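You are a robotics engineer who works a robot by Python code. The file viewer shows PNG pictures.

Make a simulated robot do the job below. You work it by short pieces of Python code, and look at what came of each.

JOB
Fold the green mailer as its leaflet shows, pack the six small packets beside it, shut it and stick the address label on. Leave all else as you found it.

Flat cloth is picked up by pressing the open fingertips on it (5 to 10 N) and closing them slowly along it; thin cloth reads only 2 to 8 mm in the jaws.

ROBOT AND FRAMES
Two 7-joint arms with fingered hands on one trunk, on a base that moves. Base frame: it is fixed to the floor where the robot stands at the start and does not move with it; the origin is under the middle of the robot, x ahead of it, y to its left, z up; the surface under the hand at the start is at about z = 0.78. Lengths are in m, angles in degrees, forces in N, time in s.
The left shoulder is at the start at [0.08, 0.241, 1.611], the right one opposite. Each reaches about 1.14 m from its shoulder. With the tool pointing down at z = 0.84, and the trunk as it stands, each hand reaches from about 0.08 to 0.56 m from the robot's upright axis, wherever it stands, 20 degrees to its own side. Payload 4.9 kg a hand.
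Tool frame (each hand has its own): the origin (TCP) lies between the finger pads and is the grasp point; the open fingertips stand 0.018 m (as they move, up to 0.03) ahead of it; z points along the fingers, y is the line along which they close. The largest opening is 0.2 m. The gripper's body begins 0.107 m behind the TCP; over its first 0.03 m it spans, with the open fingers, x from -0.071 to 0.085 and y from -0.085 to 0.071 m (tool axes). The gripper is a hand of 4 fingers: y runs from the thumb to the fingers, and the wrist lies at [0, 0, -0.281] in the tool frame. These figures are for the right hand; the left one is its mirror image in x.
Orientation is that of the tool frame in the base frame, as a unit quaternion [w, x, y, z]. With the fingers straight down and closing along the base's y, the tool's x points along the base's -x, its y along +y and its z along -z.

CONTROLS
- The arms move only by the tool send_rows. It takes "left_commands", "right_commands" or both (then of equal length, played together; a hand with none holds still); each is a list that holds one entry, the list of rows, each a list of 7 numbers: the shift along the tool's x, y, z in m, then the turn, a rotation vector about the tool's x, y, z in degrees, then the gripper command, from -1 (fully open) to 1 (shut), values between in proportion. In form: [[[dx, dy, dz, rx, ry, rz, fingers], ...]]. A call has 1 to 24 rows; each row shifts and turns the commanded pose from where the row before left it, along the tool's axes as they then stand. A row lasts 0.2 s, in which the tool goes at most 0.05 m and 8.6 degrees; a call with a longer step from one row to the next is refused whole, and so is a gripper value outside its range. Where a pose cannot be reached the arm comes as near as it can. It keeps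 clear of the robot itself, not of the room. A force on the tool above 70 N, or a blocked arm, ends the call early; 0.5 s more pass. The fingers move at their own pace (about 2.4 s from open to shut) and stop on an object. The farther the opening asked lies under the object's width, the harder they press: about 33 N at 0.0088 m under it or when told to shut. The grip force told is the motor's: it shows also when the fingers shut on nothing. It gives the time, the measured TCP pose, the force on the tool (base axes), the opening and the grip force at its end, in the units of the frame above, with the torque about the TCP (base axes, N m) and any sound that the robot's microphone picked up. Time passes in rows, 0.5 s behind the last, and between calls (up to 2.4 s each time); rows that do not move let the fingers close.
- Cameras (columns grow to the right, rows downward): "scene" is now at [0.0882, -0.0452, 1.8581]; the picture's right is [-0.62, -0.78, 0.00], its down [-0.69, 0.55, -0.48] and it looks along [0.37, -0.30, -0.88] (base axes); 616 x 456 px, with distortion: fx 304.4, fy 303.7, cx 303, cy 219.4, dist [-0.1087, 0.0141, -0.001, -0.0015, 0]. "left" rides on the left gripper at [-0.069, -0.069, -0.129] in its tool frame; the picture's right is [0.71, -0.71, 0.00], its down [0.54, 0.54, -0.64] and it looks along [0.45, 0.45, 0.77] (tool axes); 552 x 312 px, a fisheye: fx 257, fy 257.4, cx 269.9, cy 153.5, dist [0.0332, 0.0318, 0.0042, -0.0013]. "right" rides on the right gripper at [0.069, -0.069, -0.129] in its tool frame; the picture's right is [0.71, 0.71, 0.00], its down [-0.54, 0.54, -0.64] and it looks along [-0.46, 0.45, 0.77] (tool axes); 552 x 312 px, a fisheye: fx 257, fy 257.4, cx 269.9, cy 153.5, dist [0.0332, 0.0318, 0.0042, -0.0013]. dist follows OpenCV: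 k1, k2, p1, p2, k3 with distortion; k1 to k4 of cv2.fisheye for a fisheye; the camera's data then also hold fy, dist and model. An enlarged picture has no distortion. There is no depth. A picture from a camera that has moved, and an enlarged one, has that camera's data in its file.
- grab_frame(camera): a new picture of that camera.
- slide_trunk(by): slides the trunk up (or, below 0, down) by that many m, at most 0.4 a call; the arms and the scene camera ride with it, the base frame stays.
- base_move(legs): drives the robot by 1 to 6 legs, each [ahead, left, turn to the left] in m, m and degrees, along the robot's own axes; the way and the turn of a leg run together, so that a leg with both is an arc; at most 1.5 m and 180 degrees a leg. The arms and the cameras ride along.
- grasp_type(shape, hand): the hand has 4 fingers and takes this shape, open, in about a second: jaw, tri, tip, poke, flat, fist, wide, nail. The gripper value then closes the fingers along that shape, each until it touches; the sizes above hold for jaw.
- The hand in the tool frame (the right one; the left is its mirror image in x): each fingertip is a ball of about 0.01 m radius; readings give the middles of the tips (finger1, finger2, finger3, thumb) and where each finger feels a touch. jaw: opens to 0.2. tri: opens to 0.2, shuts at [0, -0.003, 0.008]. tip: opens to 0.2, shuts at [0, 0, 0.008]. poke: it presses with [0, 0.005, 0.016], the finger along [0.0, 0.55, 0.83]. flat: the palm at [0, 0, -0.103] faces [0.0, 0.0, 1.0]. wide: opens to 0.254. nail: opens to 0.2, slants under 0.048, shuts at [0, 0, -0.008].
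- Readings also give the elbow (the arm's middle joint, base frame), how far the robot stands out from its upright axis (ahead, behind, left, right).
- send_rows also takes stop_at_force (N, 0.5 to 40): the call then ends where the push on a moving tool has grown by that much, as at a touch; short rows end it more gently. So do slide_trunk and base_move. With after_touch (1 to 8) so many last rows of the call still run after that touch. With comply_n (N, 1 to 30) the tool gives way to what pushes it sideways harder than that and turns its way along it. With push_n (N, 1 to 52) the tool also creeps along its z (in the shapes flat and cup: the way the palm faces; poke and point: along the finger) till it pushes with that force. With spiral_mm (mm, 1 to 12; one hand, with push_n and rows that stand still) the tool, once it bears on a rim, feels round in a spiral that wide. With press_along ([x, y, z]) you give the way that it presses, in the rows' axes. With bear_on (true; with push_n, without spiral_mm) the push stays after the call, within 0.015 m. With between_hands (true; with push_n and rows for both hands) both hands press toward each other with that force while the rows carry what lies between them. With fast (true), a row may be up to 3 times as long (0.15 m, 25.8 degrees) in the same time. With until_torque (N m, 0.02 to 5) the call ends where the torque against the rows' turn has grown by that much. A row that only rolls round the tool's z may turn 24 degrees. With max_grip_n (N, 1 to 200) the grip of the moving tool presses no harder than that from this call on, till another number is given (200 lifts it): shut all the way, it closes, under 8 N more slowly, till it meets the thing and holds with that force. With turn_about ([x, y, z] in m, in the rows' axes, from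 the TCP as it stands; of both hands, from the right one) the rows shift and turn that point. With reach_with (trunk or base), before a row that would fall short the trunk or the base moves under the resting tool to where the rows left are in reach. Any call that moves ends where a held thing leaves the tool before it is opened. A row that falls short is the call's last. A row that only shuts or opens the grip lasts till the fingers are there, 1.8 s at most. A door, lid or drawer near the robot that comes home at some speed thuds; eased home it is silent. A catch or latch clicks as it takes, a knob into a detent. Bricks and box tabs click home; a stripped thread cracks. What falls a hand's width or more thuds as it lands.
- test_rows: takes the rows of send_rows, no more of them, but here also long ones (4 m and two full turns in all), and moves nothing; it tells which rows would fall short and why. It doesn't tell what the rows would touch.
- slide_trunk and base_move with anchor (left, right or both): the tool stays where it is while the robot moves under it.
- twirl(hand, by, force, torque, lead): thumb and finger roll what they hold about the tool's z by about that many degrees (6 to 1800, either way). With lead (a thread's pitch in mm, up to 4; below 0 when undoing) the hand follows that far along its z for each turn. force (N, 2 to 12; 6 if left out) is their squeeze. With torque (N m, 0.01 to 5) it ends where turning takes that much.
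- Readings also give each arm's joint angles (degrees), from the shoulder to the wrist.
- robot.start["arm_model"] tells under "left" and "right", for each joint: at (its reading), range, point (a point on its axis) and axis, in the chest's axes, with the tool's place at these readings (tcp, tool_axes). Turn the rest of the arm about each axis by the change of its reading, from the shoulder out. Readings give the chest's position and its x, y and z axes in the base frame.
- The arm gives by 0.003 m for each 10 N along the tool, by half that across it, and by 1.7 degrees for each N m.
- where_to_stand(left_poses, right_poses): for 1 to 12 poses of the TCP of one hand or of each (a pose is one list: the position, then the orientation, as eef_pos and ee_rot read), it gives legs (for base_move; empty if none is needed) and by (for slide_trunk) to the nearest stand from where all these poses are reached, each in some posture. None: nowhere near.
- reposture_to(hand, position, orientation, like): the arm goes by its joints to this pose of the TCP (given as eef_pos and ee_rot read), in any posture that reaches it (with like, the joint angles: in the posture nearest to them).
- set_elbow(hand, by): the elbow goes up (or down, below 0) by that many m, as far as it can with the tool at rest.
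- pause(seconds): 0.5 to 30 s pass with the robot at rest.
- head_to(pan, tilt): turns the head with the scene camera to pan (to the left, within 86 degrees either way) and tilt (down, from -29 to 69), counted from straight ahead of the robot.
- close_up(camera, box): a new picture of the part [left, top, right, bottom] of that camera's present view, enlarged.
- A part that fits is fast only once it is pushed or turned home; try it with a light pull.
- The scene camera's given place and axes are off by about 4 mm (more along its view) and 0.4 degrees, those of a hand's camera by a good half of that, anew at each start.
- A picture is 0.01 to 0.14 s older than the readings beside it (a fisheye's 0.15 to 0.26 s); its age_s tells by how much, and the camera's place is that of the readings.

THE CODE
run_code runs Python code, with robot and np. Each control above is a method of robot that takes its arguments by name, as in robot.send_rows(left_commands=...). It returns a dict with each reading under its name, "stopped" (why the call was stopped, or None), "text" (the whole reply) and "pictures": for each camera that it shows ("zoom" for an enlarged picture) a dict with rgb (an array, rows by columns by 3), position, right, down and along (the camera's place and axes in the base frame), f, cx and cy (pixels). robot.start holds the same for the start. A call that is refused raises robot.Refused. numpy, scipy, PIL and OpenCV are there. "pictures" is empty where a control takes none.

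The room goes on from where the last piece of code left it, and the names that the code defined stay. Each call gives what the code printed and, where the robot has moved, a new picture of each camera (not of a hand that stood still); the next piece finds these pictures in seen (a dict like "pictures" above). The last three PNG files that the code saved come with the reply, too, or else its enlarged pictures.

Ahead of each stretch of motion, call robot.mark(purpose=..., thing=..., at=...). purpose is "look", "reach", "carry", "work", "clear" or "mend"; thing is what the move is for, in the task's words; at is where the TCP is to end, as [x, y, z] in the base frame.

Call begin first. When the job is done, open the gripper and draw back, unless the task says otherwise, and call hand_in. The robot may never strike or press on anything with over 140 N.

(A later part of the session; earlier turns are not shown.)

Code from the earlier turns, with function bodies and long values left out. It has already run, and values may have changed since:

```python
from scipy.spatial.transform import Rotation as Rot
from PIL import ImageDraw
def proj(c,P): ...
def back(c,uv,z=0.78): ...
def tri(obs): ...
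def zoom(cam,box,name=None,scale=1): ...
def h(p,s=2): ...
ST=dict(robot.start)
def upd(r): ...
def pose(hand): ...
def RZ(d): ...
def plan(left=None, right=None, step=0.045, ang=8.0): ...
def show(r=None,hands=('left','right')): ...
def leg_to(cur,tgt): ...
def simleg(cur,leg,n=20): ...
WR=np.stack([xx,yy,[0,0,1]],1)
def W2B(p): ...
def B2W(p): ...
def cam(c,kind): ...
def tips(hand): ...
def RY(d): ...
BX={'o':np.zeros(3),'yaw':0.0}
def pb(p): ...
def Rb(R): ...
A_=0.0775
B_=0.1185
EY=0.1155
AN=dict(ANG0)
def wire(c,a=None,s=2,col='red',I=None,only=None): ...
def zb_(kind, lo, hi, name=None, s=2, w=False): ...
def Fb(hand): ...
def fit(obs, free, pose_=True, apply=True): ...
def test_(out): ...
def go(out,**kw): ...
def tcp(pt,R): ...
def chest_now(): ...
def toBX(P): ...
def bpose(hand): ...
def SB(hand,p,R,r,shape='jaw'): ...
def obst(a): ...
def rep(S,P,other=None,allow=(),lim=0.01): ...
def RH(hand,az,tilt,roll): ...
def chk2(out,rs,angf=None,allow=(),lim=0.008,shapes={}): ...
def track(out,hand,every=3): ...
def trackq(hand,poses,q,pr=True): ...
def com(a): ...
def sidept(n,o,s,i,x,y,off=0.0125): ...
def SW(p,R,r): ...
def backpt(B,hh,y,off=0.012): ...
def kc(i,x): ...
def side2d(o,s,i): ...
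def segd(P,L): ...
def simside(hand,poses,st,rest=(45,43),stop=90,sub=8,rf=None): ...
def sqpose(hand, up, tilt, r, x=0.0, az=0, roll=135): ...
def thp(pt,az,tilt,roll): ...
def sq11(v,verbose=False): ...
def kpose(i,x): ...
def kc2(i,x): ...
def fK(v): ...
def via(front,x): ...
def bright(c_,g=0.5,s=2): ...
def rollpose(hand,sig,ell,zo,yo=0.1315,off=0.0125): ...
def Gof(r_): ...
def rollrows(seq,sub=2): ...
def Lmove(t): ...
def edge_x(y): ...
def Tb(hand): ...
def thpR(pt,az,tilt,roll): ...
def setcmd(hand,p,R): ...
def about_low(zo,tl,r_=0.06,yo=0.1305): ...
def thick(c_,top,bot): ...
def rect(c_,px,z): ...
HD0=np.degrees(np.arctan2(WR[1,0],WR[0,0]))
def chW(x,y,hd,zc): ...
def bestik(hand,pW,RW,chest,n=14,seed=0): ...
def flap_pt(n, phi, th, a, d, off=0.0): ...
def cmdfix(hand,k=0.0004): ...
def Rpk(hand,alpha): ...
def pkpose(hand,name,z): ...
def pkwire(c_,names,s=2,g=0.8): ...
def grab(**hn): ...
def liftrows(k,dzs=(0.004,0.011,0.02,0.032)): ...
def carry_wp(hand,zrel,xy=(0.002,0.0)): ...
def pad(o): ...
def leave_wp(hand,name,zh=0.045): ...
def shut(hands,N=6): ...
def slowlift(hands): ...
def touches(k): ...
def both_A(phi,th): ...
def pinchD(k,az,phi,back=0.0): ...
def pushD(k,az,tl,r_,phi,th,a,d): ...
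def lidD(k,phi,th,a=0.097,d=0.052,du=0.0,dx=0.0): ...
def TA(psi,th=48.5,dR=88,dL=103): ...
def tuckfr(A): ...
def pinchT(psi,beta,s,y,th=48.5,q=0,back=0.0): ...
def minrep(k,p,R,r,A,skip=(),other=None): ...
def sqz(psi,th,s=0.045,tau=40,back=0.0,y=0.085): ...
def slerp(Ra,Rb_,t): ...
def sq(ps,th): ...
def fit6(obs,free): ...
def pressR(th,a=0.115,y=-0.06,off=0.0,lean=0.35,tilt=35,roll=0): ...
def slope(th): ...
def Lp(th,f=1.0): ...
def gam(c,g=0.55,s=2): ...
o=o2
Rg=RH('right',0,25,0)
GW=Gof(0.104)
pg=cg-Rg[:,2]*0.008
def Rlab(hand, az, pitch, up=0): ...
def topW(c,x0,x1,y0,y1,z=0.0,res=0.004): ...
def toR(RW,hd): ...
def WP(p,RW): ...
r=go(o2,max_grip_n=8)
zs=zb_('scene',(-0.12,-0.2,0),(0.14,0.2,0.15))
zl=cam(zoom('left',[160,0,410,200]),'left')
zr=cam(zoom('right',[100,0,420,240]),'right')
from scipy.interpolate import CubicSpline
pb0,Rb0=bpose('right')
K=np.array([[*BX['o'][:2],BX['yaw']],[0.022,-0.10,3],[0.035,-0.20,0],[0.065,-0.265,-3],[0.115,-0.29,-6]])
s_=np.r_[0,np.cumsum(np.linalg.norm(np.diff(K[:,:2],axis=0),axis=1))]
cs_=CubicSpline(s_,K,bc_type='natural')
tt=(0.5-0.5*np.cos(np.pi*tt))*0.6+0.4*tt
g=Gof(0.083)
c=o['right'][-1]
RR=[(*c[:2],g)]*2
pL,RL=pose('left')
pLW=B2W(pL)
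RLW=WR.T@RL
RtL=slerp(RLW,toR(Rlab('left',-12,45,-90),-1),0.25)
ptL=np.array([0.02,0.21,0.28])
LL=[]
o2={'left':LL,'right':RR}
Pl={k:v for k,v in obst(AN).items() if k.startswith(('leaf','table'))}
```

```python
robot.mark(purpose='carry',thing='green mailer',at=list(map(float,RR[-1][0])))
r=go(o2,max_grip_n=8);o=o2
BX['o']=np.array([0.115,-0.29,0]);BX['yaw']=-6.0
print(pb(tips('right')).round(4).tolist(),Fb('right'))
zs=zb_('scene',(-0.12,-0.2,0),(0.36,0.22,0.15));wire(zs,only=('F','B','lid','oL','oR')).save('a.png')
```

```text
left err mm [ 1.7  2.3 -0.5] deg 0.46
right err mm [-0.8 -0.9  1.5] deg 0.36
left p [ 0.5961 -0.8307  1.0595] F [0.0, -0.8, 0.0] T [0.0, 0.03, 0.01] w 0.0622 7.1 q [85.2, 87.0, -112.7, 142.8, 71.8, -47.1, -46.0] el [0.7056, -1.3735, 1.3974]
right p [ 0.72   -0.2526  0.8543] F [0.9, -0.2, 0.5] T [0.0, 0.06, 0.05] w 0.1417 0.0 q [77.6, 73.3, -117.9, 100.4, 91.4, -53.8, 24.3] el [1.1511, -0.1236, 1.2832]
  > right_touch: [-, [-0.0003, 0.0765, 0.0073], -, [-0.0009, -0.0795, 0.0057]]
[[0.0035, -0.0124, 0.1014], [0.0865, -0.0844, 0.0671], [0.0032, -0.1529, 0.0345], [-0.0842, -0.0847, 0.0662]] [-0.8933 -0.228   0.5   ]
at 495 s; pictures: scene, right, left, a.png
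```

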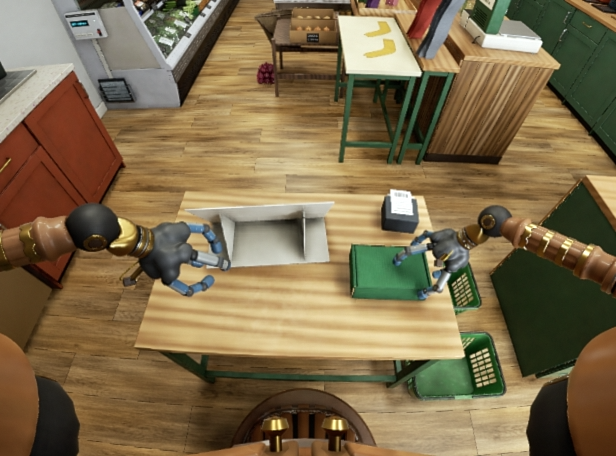

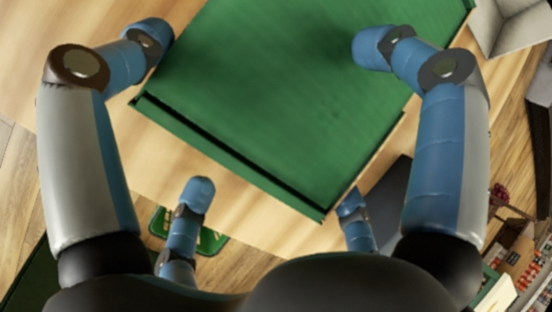

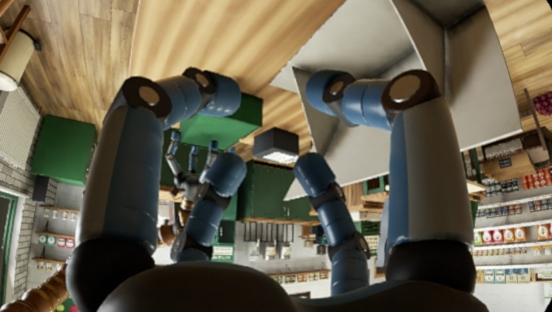

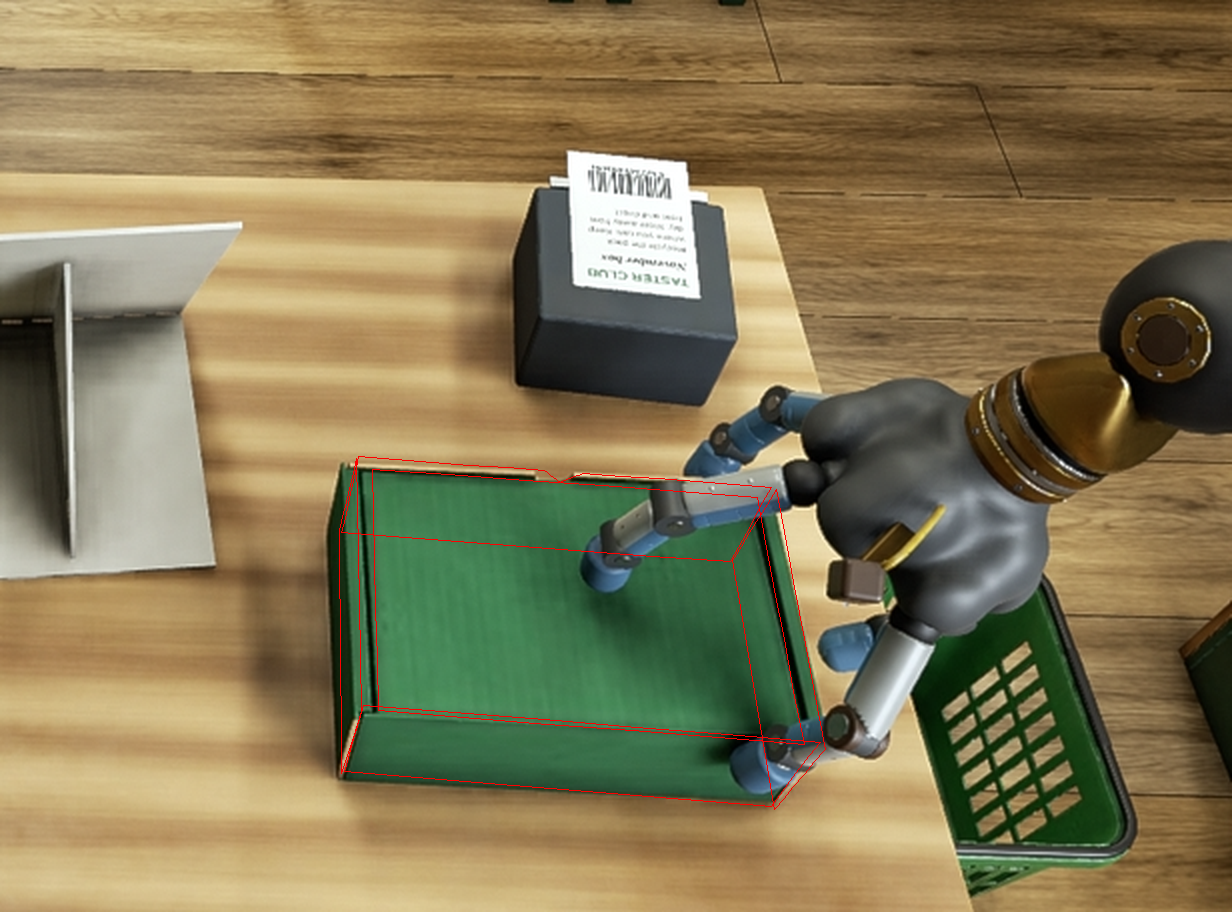

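```python
setcmd('right',*o['right'][-1][:2]);p0,R0=bpose('right');zt=R0[:,2];c=o['right'][-1]
RtR=WR@RZ(-1)@RY(-15)@RH('right',0,15,10)
o2=plan(right=[(*tcp(p0-zt*0.045,R0),Gof(0.10),0.016),(W2B([0.085,-0.375,0.21]),slerp(c[1],RtR,0.4),0.3,0.04),(W2B([0.03,-0.30,0.33]),RtR,0.9,0.045)])
o2['right']=[(*c[:2],Gof(0.097))]*2+o2['right']
chk2(o2,{'left':0.04,'right':lambda i:0.097 if i<6 else 0.085},lim=0.008);print(test_(o2)['text'][:40])
def standW(x,y,hd): p=W2B([x,y,0]);return [p[0],p[1],HD0+hd]
cur=list(ST['robot x, y, heading']);legs=[];path=[]
for t in [(-0.62,0.42,-30),(-0.22,0.98,-72),(0.62,1.0,-118),(1.10,0.40,-160),(1.10,-0.18,-182.5)]:
    tg=standW(*t);l=leg_to(cur,tg);legs.append(l);path+=simleg(cur,l);cur=tg
print(np.round(legs,2))
def segd(P,a,b): a=np.array(a);b=np.array(b);t=np.clip(((P-a)@(b-a))/((b-a)@(b-a)),0,1);return np.linalg.norm(P-a-t[:,None]*(b-a),axis=1)
path=np.array(path);c0=ST['robot x, y, heading']
def ride(pB):
    d=RZ(-c0[2])[:2,:2]@(np.array(pB[:2])-c0[:2]);return np.array([B2W([*(p[:2]+RZ(p[2])[:2,:2]@d),0.78])[:2] for p in path])
TB=[(-0.105,0.493),(-0.1475,-0.48),(0.477,-0.51),(0.52,0.47)];C=ride(c0)
d=np.min([segd(C,TB[i],TB[(i+1)%4]) for i in range(4)],axis=0);print('base to table',d[::7].round(2),'extent',C.min(0),C.max(0))
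for nm,p in(('L',pose('left')[0]),('R',o2['right'][-1][0])):
    P=ride(p);print(nm,'to leaflet top',segd(P,(0.186,0.307),(0.204,-0.098))[::7].round(2))
```

```text
0 [('right', {'F': (5, 'f2'), 'B': (5, 'th'), 'lid': (5, 'th')})]
1 [('right', {'F': (5, 'f2'), 'B': (5, 'th'), 'lid': (5, 'th')})]
2 [('right', {'F': (5, 'f2'), 'B': (6, 'th'), 'lid': (6, 'th')})]
every row is in reach
right fingertips a
[[ -0.29   0.36 -28.95]
 [ -0.19   0.68 -42.  ]
 [ -0.1    0.86 -46.  ]
 [  0.03   0.79 -42.  ]
 [  0.09   0.58 -22.5 ]]
base to table [0.32 0.41 0.48 0.5  0.44 0.46 0.52 0.59 0.57 0.5  0.48 0.55 0.61 0.63 0.61] extent [-0.62 -0.18] [1.1285 1.0758]
L to leaflet top [0.17 0.23 0.27 0.3  0.29 0.3  0.31 0.34 0.41 0.47 0.53 0.55 0.53 0.51 0.51]
R to leaflet top [0.27 0.36 0.47 0.56 0.59 0.56 0.52 0.45 0.41 0.4  0.39 0.41 0.41 0.43 0.44]
at 495 s; pictures: scene
```

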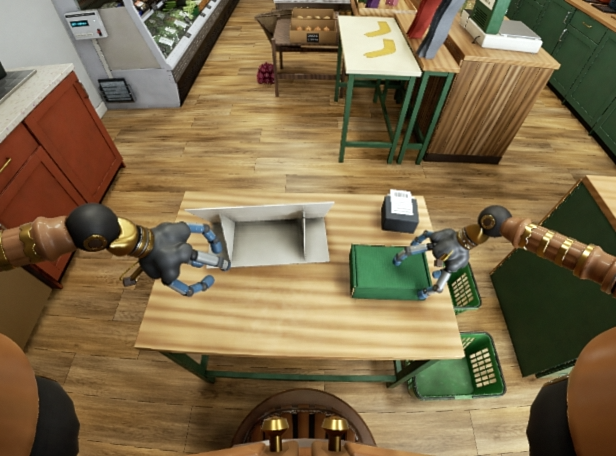

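```python
robot.mark(purpose='clear',thing='green mailer',at=list(map(float,o2['right'][-1][0])))
r=go(o2);o['right']=o2['right']
cur=list(ST['robot x, y, heading']);legs=[];path=[]
for t in [(-0.58,0.42,-30),(-0.22,0.90,-70),(0.64,0.92,-118),(1.08,0.36,-160),(1.10,-0.18,-182.5)]:
    tg=standW(*t);l=leg_to(cur,tg);legs.append(l);path+=simleg(cur,l);cur=tg
path=np.array(path);c0=ST['robot x, y, heading'];C=ride(c0)
d=np.min([segd(C,TB[i],TB[(i+1)%4]) for i in range(4)],axis=0);print('base to table',d[::7].round(2),'extent',C.min(0),C.max(0))
for nm,p in(('L',pose('left')[0]),('R',pose('right')[0])):
    P=ride(p);print(nm,p[2],'to leaflet top',segd(P,(0.186,0.307),(0.204,-0.098))[::7].round(2))
zs=zb_('scene',(-0.12,-0.2,0),(0.14,0.2,0.15));wire(zs,only=('F','B','lid','oL','oR')).save('a.png')
```

```text
right err mm [ 5.2 -1.6  1.9] deg 0.67
right p [ 0.7717 -0.3545  1.1119] F [0.4, -0.3, -1.2] T [0.01, 0.0, -0.04] w 0.0697 0.0 q [85.4, 94.8, -102.8, 144.0, 76.3, -58.1, 49.3] el [1.2148, -0.1052, 1.4614]
base to table [0.32 0.4  0.45 0.46 0.4  0.39 0.44 0.52 0.49 0.44 0.45 0.54 0.59 0.62 0.61] extent [-0.58 -0.18] [1.1175 1.0017]
L 1.0595 to leaflet top [0.17 0.21 0.25 0.27 0.24 0.24 0.24 0.3  0.4  0.47 0.52 0.53 0.51 0.5  0.51]
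R 1.1119 to leaflet top [0.27 0.35 0.44 0.52 0.55 0.54 0.49 0.39 0.34 0.33 0.33 0.37 0.39 0.42 0.44]
at 499 s; pictures: scene, right, a.png
```

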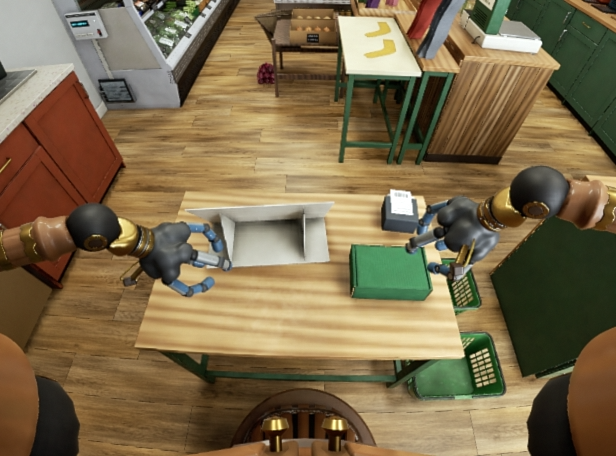

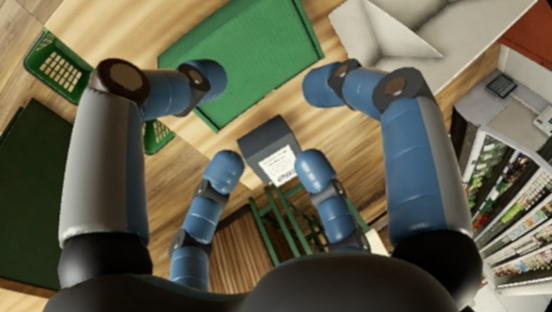

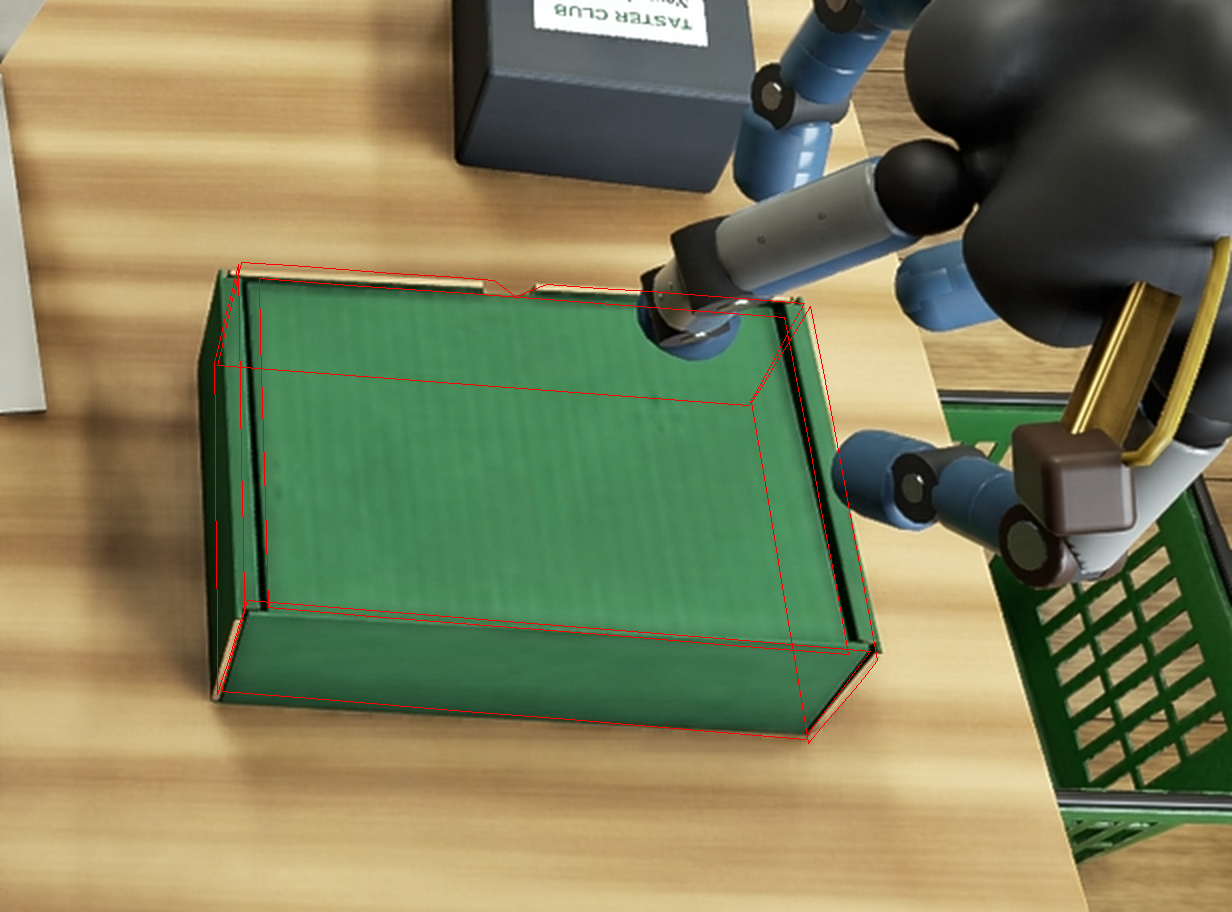

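```python
robot.mark(purpose='reach',thing='address label (round the table to the dispenser side)',at=list(map(float,W2B([0.62,-0.40,0.28]))))
r=upd(robot.base_move(legs=legs[:3]));print(r['stopped'],r['robot x, y, heading'],B2W([*r['robot x, y, heading'][:2],0.78]))
assert not r['stopped']
cur=list(ST['robot x, y, heading'])
if cur[2]-HD0>0: cur[2]-=360
if cur[2]-HD0<-300: cur[2]+=360
legs2=[]
for t in [(1.08,0.36,-160),(1.10,-0.18,-182.5)]:
    tg=standW(*t);legs2.append(leg_to(cur,tg));cur=tg
print(np.round(legs2,2));assert max(abs(l[2]) for l in legs2)<60
r=upd(robot.base_move(legs=legs2));print(r['stopped'],r['robot x, y, heading'],B2W([*r['robot x, y, heading'][:2],0.78]),r['robot x, y, heading'][2]-HD0);show(r)
```

```text
None [-0.2501, -1.2944, 41.9] [0.645  0.9417 0.    ]
[[  0.06   0.74 -42.75]
 [  0.06   0.54 -22.5 ]]
None [-0.2774, -0.1009, -23.6] [ 1.0953 -0.164   0.    ] -182.75308462009502
left p [ 0.2311 -0.0844  1.0607] F [-0.5, -0.1, 0.3] T [0.0, 0.03, 0.0] w 0.0601 0.0 q [85.2, 87.0, -112.8, 142.7, 71.8, -47.0, -46.1] el [0.138, 0.4611, 1.3955]
right p [ 0.0388 -0.5569  1.1115] F [-0.7, -0.5, -0.1] T [0.0, -0.01, 0.03] w 0.0092 0.0 q [85.6, 94.8, -102.8, 143.7, 76.8, -57.9, 48.8] el [-0.4119, -0.7856, 1.4611]
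at 517 s; pictures: scene, right, left
```

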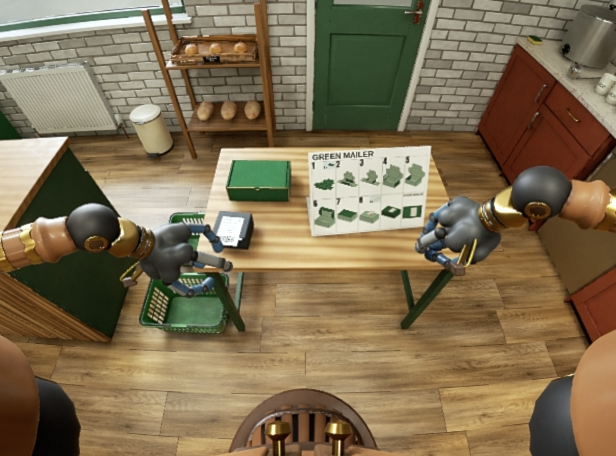

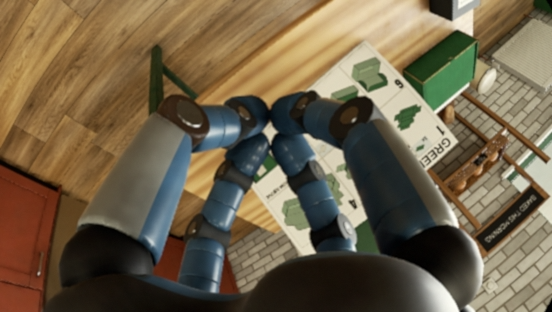

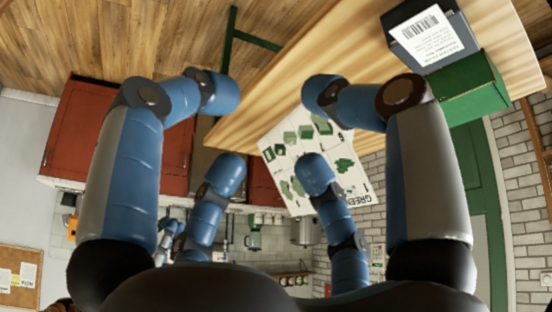

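```python
z8=cam(zoom('scene',[352,188,432,238]),'scene');gam(z8,1.0).save('a.png')
zs=cam(zoom('scene',[200,150,310,260]),'scene');I=wire(zs,only=('F','B','lid','oL','oR'))
LAB=np.array([(0.4458,-0.3501,0.0735),(0.4344,-0.4258,0.0735),(0.3213,-0.4077,0.0735),(0.3339,-0.3327,0.0735)])
def drawW(I,c,P,col='magenta',s=2):
    q=(proj(c,np.array([W2B(p) for p in P]))+0.5)*s-0.5;ImageDraw.Draw(I).polygon([tuple(x) for x in q],outline=col);return I
drawW(I,zs,LAB).save('b.png')
zl=cam(zoom('left',[370,0,520,130]),'left');drawW(gam(zl,1.0),zl,LAB).save('c.png')
```

```text
at 517 s; pictures: a.png, b.png, c.png
```

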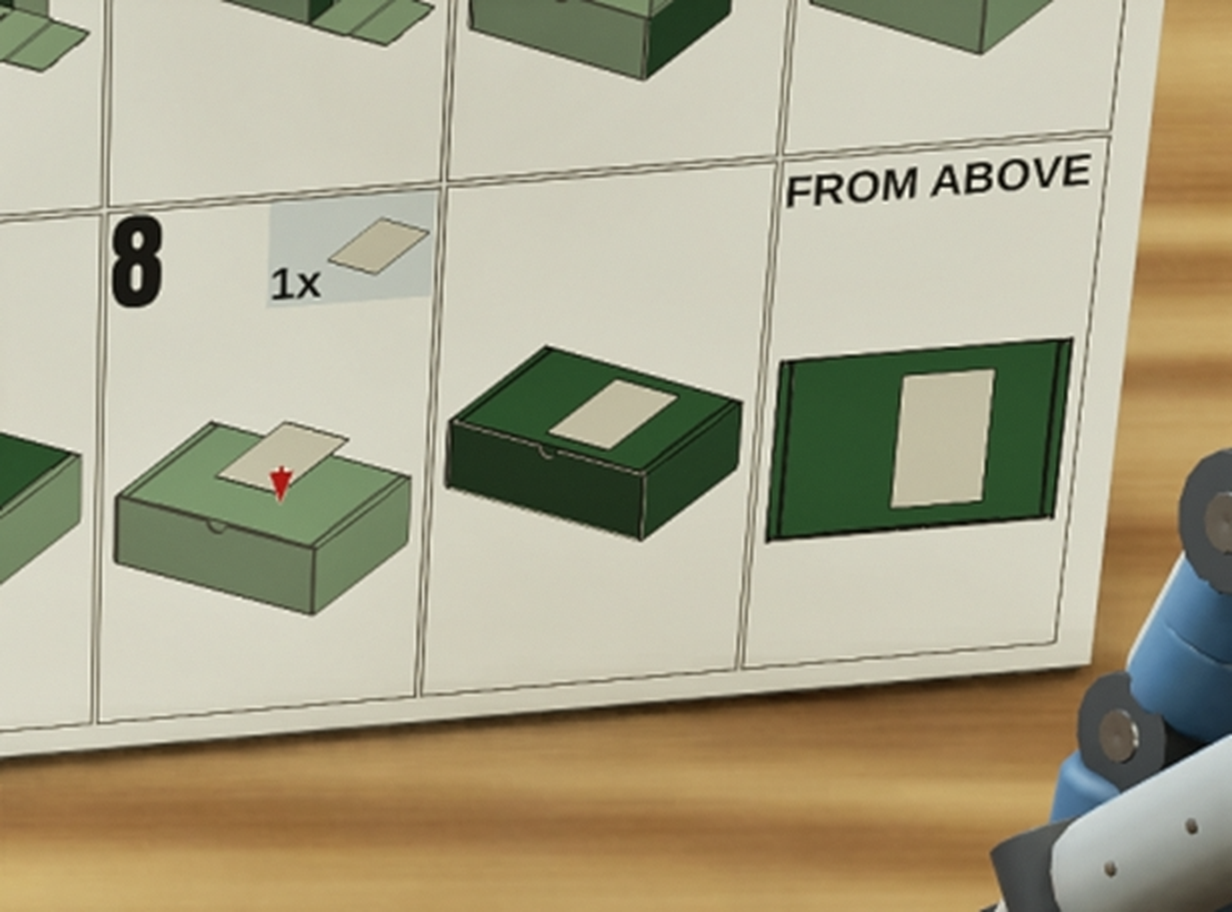

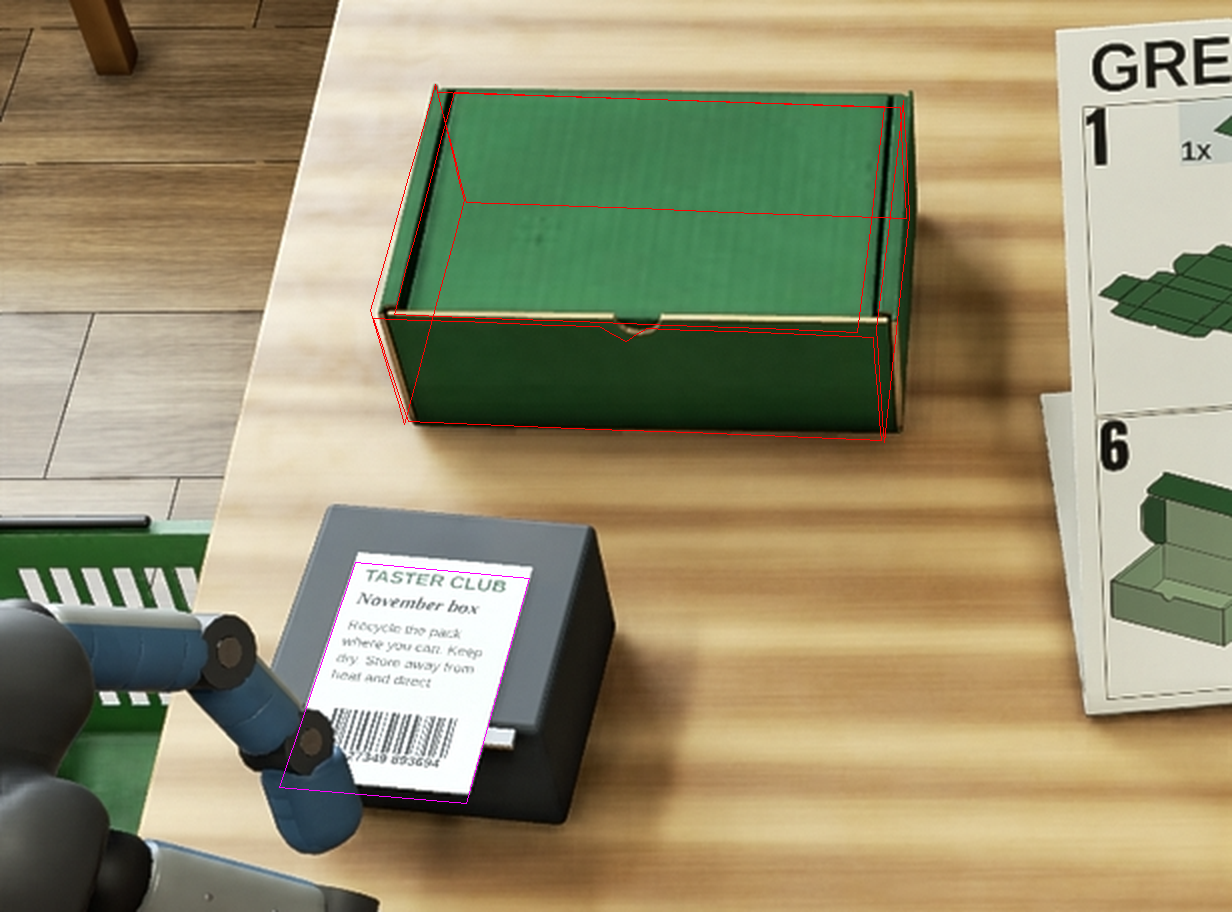

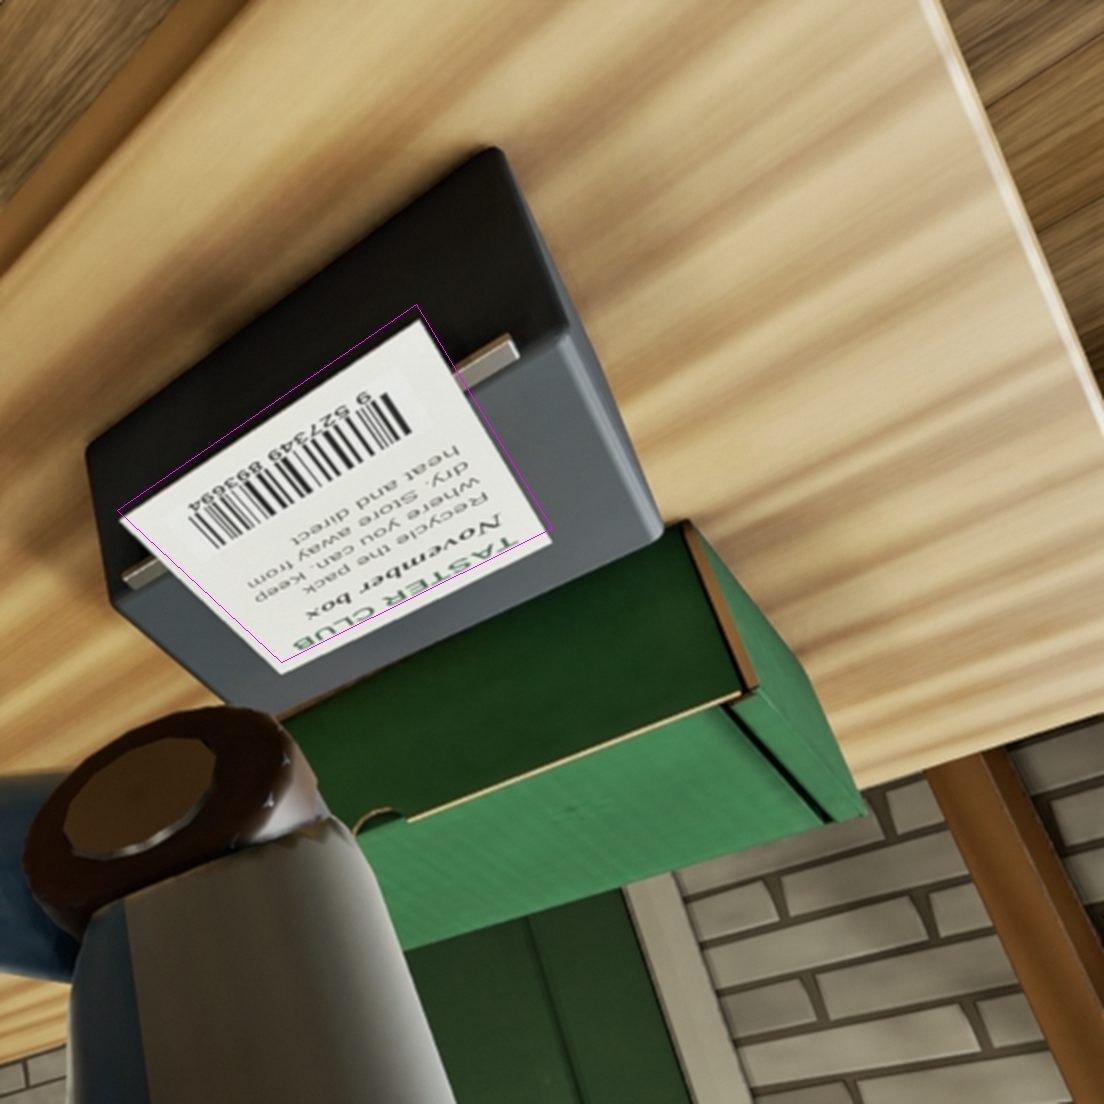

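```python
import cv2
Hm=cv2.getPerspectiveTransform(np.float32([(781,361),(1073,338),(1053,517),(766,542)]),np.float32([(-0.0795,-0.120),(-0.0795,0.120),(0.0795,0.120),(0.0795,-0.120)]))
q=cv2.perspectiveTransform(np.float32([[(904,376),(995,369),(982,500),(891,508)]]),Hm)[0];print(q.round(4),q.mean(0))
for nm,a,b in(('farL',(358,552),(553,542)),('farR',(533,566),(281,674)),('nearR',(470,794),(119,519)),('barR_in',(516,730),(132,589)),('barR_out',(513,746),(122,577))):
    p,e=tri([(zs,h(a)),(zl,h(b))]);print(nm,B2W(p).round(4),np.round(e,4))
for zz in (0.0735,0.077): print(zz,[B2W(p).round(4).tolist() for p in back(zl,[h(x) for x in((419,320),(119,519),(281,674),(553,542),(509,338),(519,356))],0.78+zz)])
obs=[(zs,h((388,312)),'F',(0.155,-EY,0.0)),(zs,h((888,320)),'F',(0.155,EY,0.0)),(zs,h((416,424)),'F',(A_,-EY,0.0)),(zs,h((891,431)),'F',(A_,EY,0.0)),(zs,h((435,86)),'oR',(-A_,-0.198,0.0)),(zs,h((913,92)),'oL',(-A_,0.198,0.0)),(zl,h((742,692)),'F',(0.155,-EY,0.0)),(zl,h((865,816)),'oR',(-A_,-0.198,0.0)),(zl,h((689,519)),'oR',(A_,-B_,0.0))]
fit(obs,['F'])
```

```text
[[-0.0579 -0.0178]
 [-0.0576  0.0574]
 [ 0.0584  0.058 ]
 [ 0.0586 -0.0181]] [0.0004 0.0199]
farL [ 0.3178 -0.4063  0.076 ] [0.0003 0.0003]
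farR [ 0.3299 -0.3306  0.076 ] [0.0008 0.0008]
nearR [ 0.4428 -0.3487  0.0744] [0.0007 0.0007]
barR_in [ 0.4141 -0.3321  0.0753] [0.0012 0.0012]
barR_out [ 0.4206 -0.3332  0.0739] [0.0009 0.0009]
0.0735 [[0.4296, -0.424, 0.0735], [0.4428, -0.3482, 0.0735], [0.3277, -0.329, 0.0735], [0.3147, -0.4053, 0.0735], [0.4041, -0.432, 0.0735], [0.3962, -0.4307, 0.0735]]
0.077 [[0.433, -0.425, 0.077], [0.4461, -0.3502, 0.077], [0.3325, -0.3312, 0.077], [0.3196, -0.4065, 0.077], [0.4079, -0.4328, 0.077], [0.4001, -0.4316, 0.077]]
pose [ 0.1116 -0.2855 -4.4812] {'F': 91.9} res mm [0.4 0.2 2.1 2.5 1.2 1.  1.3 2.  1.7]
at 517 s; pictures: none, as the robot has not moved
```

```python
LE=np.array([0.4367,-0.3865,0.0745]);LYAW=-9.1;LU=RZ(LYAW)@np.array([1.,0,0]);LV=RZ(LYAW)@np.array([0,1.,0])
def Lpt(u,v,z): return LE*[1,1,0]+LU*u+LV*v+[0,0,z]
def disp():
    D={}
    a=[(-0.031,0.061),(-0.031,-0.061),(-0.139,-0.061),(-0.139,0.061)]
    D['dtop']=np.array([Lpt(u,v,0.0725) for u,v in a])
    for i in range(4): D['dside%d'%i]=np.array([Lpt(*a[i],0),Lpt(*a[(i+1)%4],0),Lpt(*a[(i+1)%4],0.0725),Lpt(*a[i],0.0725)])
    D['bar']=np.array([Lpt(u,v,0.072) for u,v in((-0.0259,0.05),(-0.0259,-0.05),(-0.032,-0.05),(-0.032,0.05))])
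    return {k:toBX(v) for k,v in D.items()}
_obst0=obst if '_obst0' not in globals() else _obst0
def obst(a):
    P={k:v for k,v in _obst0(a).items() if k in('F','B','lid','oL','oR','table') or k.startswith('leaf')};P.update(disp());return P
Rp=Rlab('left',LYAW,0,-90)
def pin(back,pitch=0,dz=0.0,dv=0.0): R=Rlab('left',LYAW,pitch,-90);return WP(LE+LV*dv+[0,0,dz]-R[:,2]*back,R)
p,R=pin(-0.002)
for r_ in (0.012,0.03): print(rep(SB('left',pb(p),Rb(R),r_),obst(AN),lim=0.03))
pL,RL=pose('left');pLW=B2W(pL);RLW=WR.T@RL;print(pLW,np.degrees(Rot.from_matrix(RLW.T@Rp).magnitude()))
o2=plan(left=[(*WP([0.56,-0.385,0.17],slerp(RLW,Rp,0.55)),0.6,0.03),(*WP([0.51,-0.397,0.092],slerp(RLW,Rp,0.92)),0.6,0.03),(*pin(0.04),0.6,0.02)],ang=7.5)
print(len(o2['left']));ch=chest_now();track(o2,'left',2);chk2(o2,{'left':0.035,'right':0.014},lim=0.03)
t=test_(o2);print(t['text'][:700])
```

```text
{'table': (24, 'f1'), 'dtop': (9, 'f2'), 'dside0': (8, 'f2'), 'bar': (4, 'f2')}
{'table': (14, 'f1'), 'dtop': (15, 'f1'), 'dside0': (8, 'f1'), 'bar': (12, 'f2')}
[ 0.6259 -0.3603  0.2807] 91.61349634961788
14
0 [  86.   83. -115.  144.   58.  -50.  -43.] err 0.0 0.0 elbow [ 0.84 -0.49  0.58]
2 [  89.   74. -122.  145.   33.  -54.  -43.] err 0.0 0.0 elbow [ 0.87 -0.47  0.51]
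4 [  95.   66. -132.  142.    9.  -53.  -46.] err 0.0 0.0 elbow [ 0.91 -0.45  0.45]
6 [ 102.   59. -141.  136.  -14.  -47.  -48.] err 0.0 0.0 elbow [ 0.96 -0.41  0.4 ]
8 [ 103.   55. -147.  127.  -41.  -41.  -38.] err 0.4 0.0 elbow [ 0.97 -0.39  0.37]
10 [ 104.   49. -147.  115.  -67.  -36.  -24.] err 16.3 1.6 elbow [ 0.96 -0.36  0.34]
12 [ 102.   43. -147.  102.  -92.  -40.   -8.] err 8.1 0.5 elbow [ 0.94 -0.33  0.3 ]
13 [  99.   41. -146.   97.  -97.  -44.   -4.] err 0.0 0.0 elbow [ 0.93 -0.32  0.3 ]
13 [('left', {'table': (24, 'f1')})]
left hand would fall short: row 9, 10, 11, 12 (row 9: joint 1, 3 at its end (1 is at the shoulder); short by 0.005 m and 2.0 degrees; another posture of the arm reaches the last pose; with reach_with the robot looks for a place from which the rows are in reach)
left fingertips at the last pose, as now bent (base frame): [[0.404, -0.087, 0.827], [0.376, -0.135, 0.826], [0.376, -0.134, 0.882], [0.404, -0.086, 0.883]]
at 517 s; pictures: scene
```

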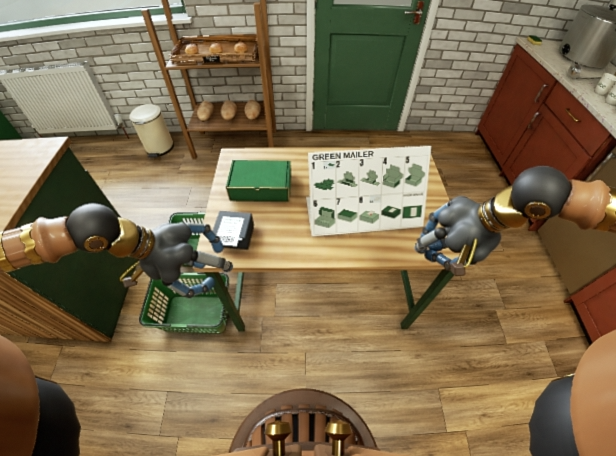

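```python
def Rl2(yaw,pitch,daz,up=-90): return RZ(yaw)@RY(-pitch)@Rlab('left',daz,0,up)
def seqW(daz,up=-90):
    S=[(LE+LU*0.04,Rl2(LYAW,0,daz,up)),(LE,Rl2(LYAW,0,daz,up))]
    for l,a in((0.04,30),(0.08,45),(0.114,45)): S.append((LE-LU*l*(1-np.cos(np.radians(a)))+[0,0,l*np.sin(np.radians(a))],Rl2(LYAW,a,daz,up)))
    S.append((LE+[-0.03,0.03,0.11],Rl2(LYAW,25,daz,up)))
    return S
for daz in (0,-15,-25):
    pa=(LE+LU*0.04);Ra=Rl2(LYAW,0,daz)
    o_=plan(left=[(*WP([0.55,-0.40,0.17],slerp(RLW,Ra,0.45)),0.6,0.03),(*WP([0.50,-0.405,0.095],slerp(RLW,Ra,0.85)),0.6,0.03)]+[WP(*x) for x in seqW(daz)],ang=7.5)
    o_={'left':o_['left'][:24]}
    print(daz,len(o_['left']),test_(o_)['text'].split('\n')[0][:300])
ch=chest_now()
for q0 in ([-30,-18,20,90,15,17,40],[30,-10,-30,90,30,-10,-30],[60,10,-80,90,-90,-20,60],[70,20,-100,90,-80,-40,0]):
    print('start',q0);Q=trackq('left',[WP(*x) for x in seqW(0)],np.array(q0,float))
    ch=chW(0.85,-0.28,177.5,1.43);trackq('left',[WP([0.165,-0.27,0.118],Rl2(-4.5,22,0))],Q[-1]);ch=chest_now()
```

```text
0 24 left hand would fall short: row 11, 12 (row 11: joint 1, 3 at its end (1 is at the shoulder); short by 0.008 m and 4.0 degrees; another posture of the arm reaches the last pose; with reach_with the robot looks for a place from which the rows are in reach)
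-15 24 every row is in reach
-25 24 every row is in reach
start [-30, -18, 20, 90, 15, 17, 40]
[ 14. -22.  -2.  97. 128. -24.  93.] 0.0 0.0 el [ 1.03 -0.01  0.22]
[ 14. -18.  -4.  94. 129. -22.  93.] 0.0 0.0 el [ 0.99 -0.02  0.22]
[-84. -42.  50. 114. 164.  40. 102.] 0.0 0.0 el [ 0.91 -0.33  0.3 ]
[-107.  -65.   48.  118.  164.   51.  134.] 24.2 11.0 el [ 0.77 -0.42  0.44]
[-107.  -66.   49.  119.  164.   52.  134.] 28.0 12.5 el [ 0.76 -0.42  0.45]
[-107.  -61.   52.  121.  158.   55.  132.] 0.0 0.0 el [ 0.77 -0.41  0.42]
[-107.  -16.   61.  104.  138.   54.  108.] 0.0 0.0 el [ 0.61 -0.27  0.21]
start [30, -10, -30, 90, 30, -10, -30]
[  7. -22.   2.  97. -45.  22. -92.] 0.0 0.0 el [ 1.03 -0.03  0.22]
[  7. -18.   1.  94. -45.  20. -91.] 0.0 0.0 el [ 1.   -0.03  0.22]
[ -22.  -17.   21.  114.   12.  -39. -141.] 0.0 0.0 el [ 0.98 -0.09  0.21]
[ -21.   -6.   23.  118.    8.  -69. -143.] 0.0 0.0 el [ 0.9  -0.07  0.21]
[ -20.   -3.   24.  120.    8.  -72. -143.] 0.0 0.0 el [ 0.88 -0.06  0.21]
[ -21.  -13.   19.  121.    7.  -44. -138.] 0.0 0.0 el [ 0.96 -0.08  0.21]
[-32.  -6.  -0. 104. -43. -42. -89.] 0.0 0.0 el [ 0.67 -0.19  0.2 ]
start [60, 10, -80, 90, -90, -20, 60]
[  99.   41. -146.   97.  -97.  -44.   -4.] 0.0 0.0 el [ 0.93 -0.32  0.3 ]
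[  96.   39. -140.   94.  -97.  -41.   -4.] 0.0 0.0 el [ 0.91 -0.3   0.28]
[  70.   65. -137.  114.  -27.  -53.  -35.] 0.0 0.0 el [ 0.75 -0.41  0.44]
[  59.   79. -130.  118.    5.  -54.  -40.] 0.0 0.0 el [ 0.66 -0.41  0.54]
[  58.   81. -128.  120.    8.  -54.  -41.] 0.0 0.0 el [ 0.65 -0.41  0.56]
[  65.   70. -132.  121.  -24.  -60.  -34.] 0.0 0.0 el [ 0.71 -0.41  0.48]
[  39.   49. -121.  104.  -28.  -78.  -36.] 0.0 0.0 el [ 0.4  -0.37  0.34]
start [70, 20, -100, 90, -80, -40, 0]
[  90.   45. -147.   97.  -90.  -52.   -5.] 0.0 0.0 el [ 0.89 -0.34  0.32]
[  87.   43. -141.   94.  -89.  -49.   -5.] 0.0 0.0 el [ 0.87 -0.33  0.31]
[  67.   67. -138.  114.  -27.  -55.  -31.] 0.0 0.0 el [ 0.73 -0.41  0.45]
[  57.   81. -132.  118.    4.  -54.  -36.] 0.0 0.0 el [ 0.65 -0.41  0.56]
[  56.   84. -130.  120.    7.  -53.  -36.] 0.0 0.0 el [ 0.64 -0.41  0.58]
[  62.   73. -133.  121.  -24.  -62.  -30.] 0.0 0.0 el [ 0.69 -0.41  0.5 ]
[  36.   53. -123.  104.  -26.  -79.  -33.] 0.0 0.0 el [ 0.38 -0.37  0.36]
at 517 s; pictures: scene
```

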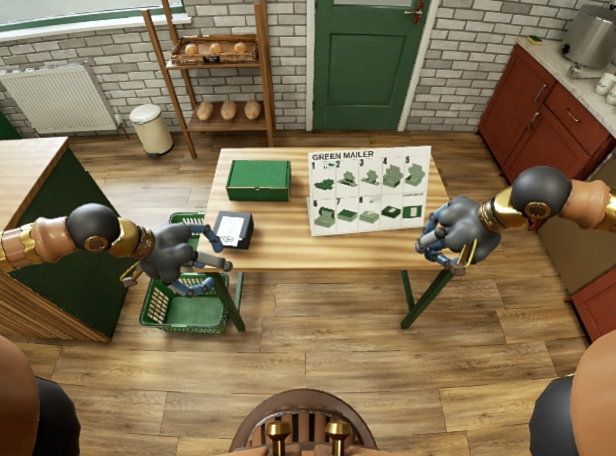

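```python
Ra=Rl2(LYAW,0,-14)
def pin(back,daz=0,pitch=0,dz=0.0,dv=0.0): R=Rl2(LYAW,pitch,daz);return WP(LE+LV*dv+[0,0,dz]-R[:,2]*back,R)
o2=plan(left=[(*WP([0.555,-0.395,0.17],slerp(RLW,Ra,0.5)),0.6,0.03),(*WP([0.505,-0.402,0.095],slerp(RLW,Ra,0.92)),0.6,0.03),(*pin(0.038,-4),0.6,0.02)],ang=7.5)
nxt=[(*pin(0.018,-1),0.6),(*pin(-0.002,0),0.6)]
print(len(o2['left']),test_({'left':o2['left']+nxt})['text'].split('\n')[0][:300])
chk2(o2,{'left':0.035,'right':0.014},lim=0.03)
robot.mark(purpose='reach',thing='address label',at=list(map(float,nxt[-1][0])))
r=go(o2,max_grip_n=200);o['left']=o2['left']
print(B2W(tips('left')).round(4).tolist())
zl=cam(zoom('left',[170,0,380,200]),'left');LAB=np.array([Lpt(u,v,0.0748) for u,v in((0,0.0383),(0,-0.0383),(-0.1143,-0.0383),(-0.1143,0.0383))]);drawW(gam(zl,0.8),zl,LAB).save('a.png')
zs=cam(zoom('scene',[185,200,275,290]),'scene');drawW(gam(zs,1.0),zs,LAB).save('b.png')
```

```text
15 every row is in reach
14 [('left', {'table': (20, 'f1')})]
left err mm [-0.8  1.1  0.1] deg 0.24
left p [ 0.3849 -0.105   0.8546] F [0.2, 0.6, -0.2] T [0.03, 0.03, -0.02] w 0.0398 0.0 q [94.2, 46.3, -146.0, 97.2, -97.6, -45.5, 0.7] el [0.0155, 0.3637, 1.0991]
[[0.4624, -0.4145, 0.053], [0.4725, -0.373, 0.0529], [0.4715, -0.3732, 0.0955], [0.4618, -0.4137, 0.0949]]
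at 521 s; pictures: scene, left, a.png, b.png
```

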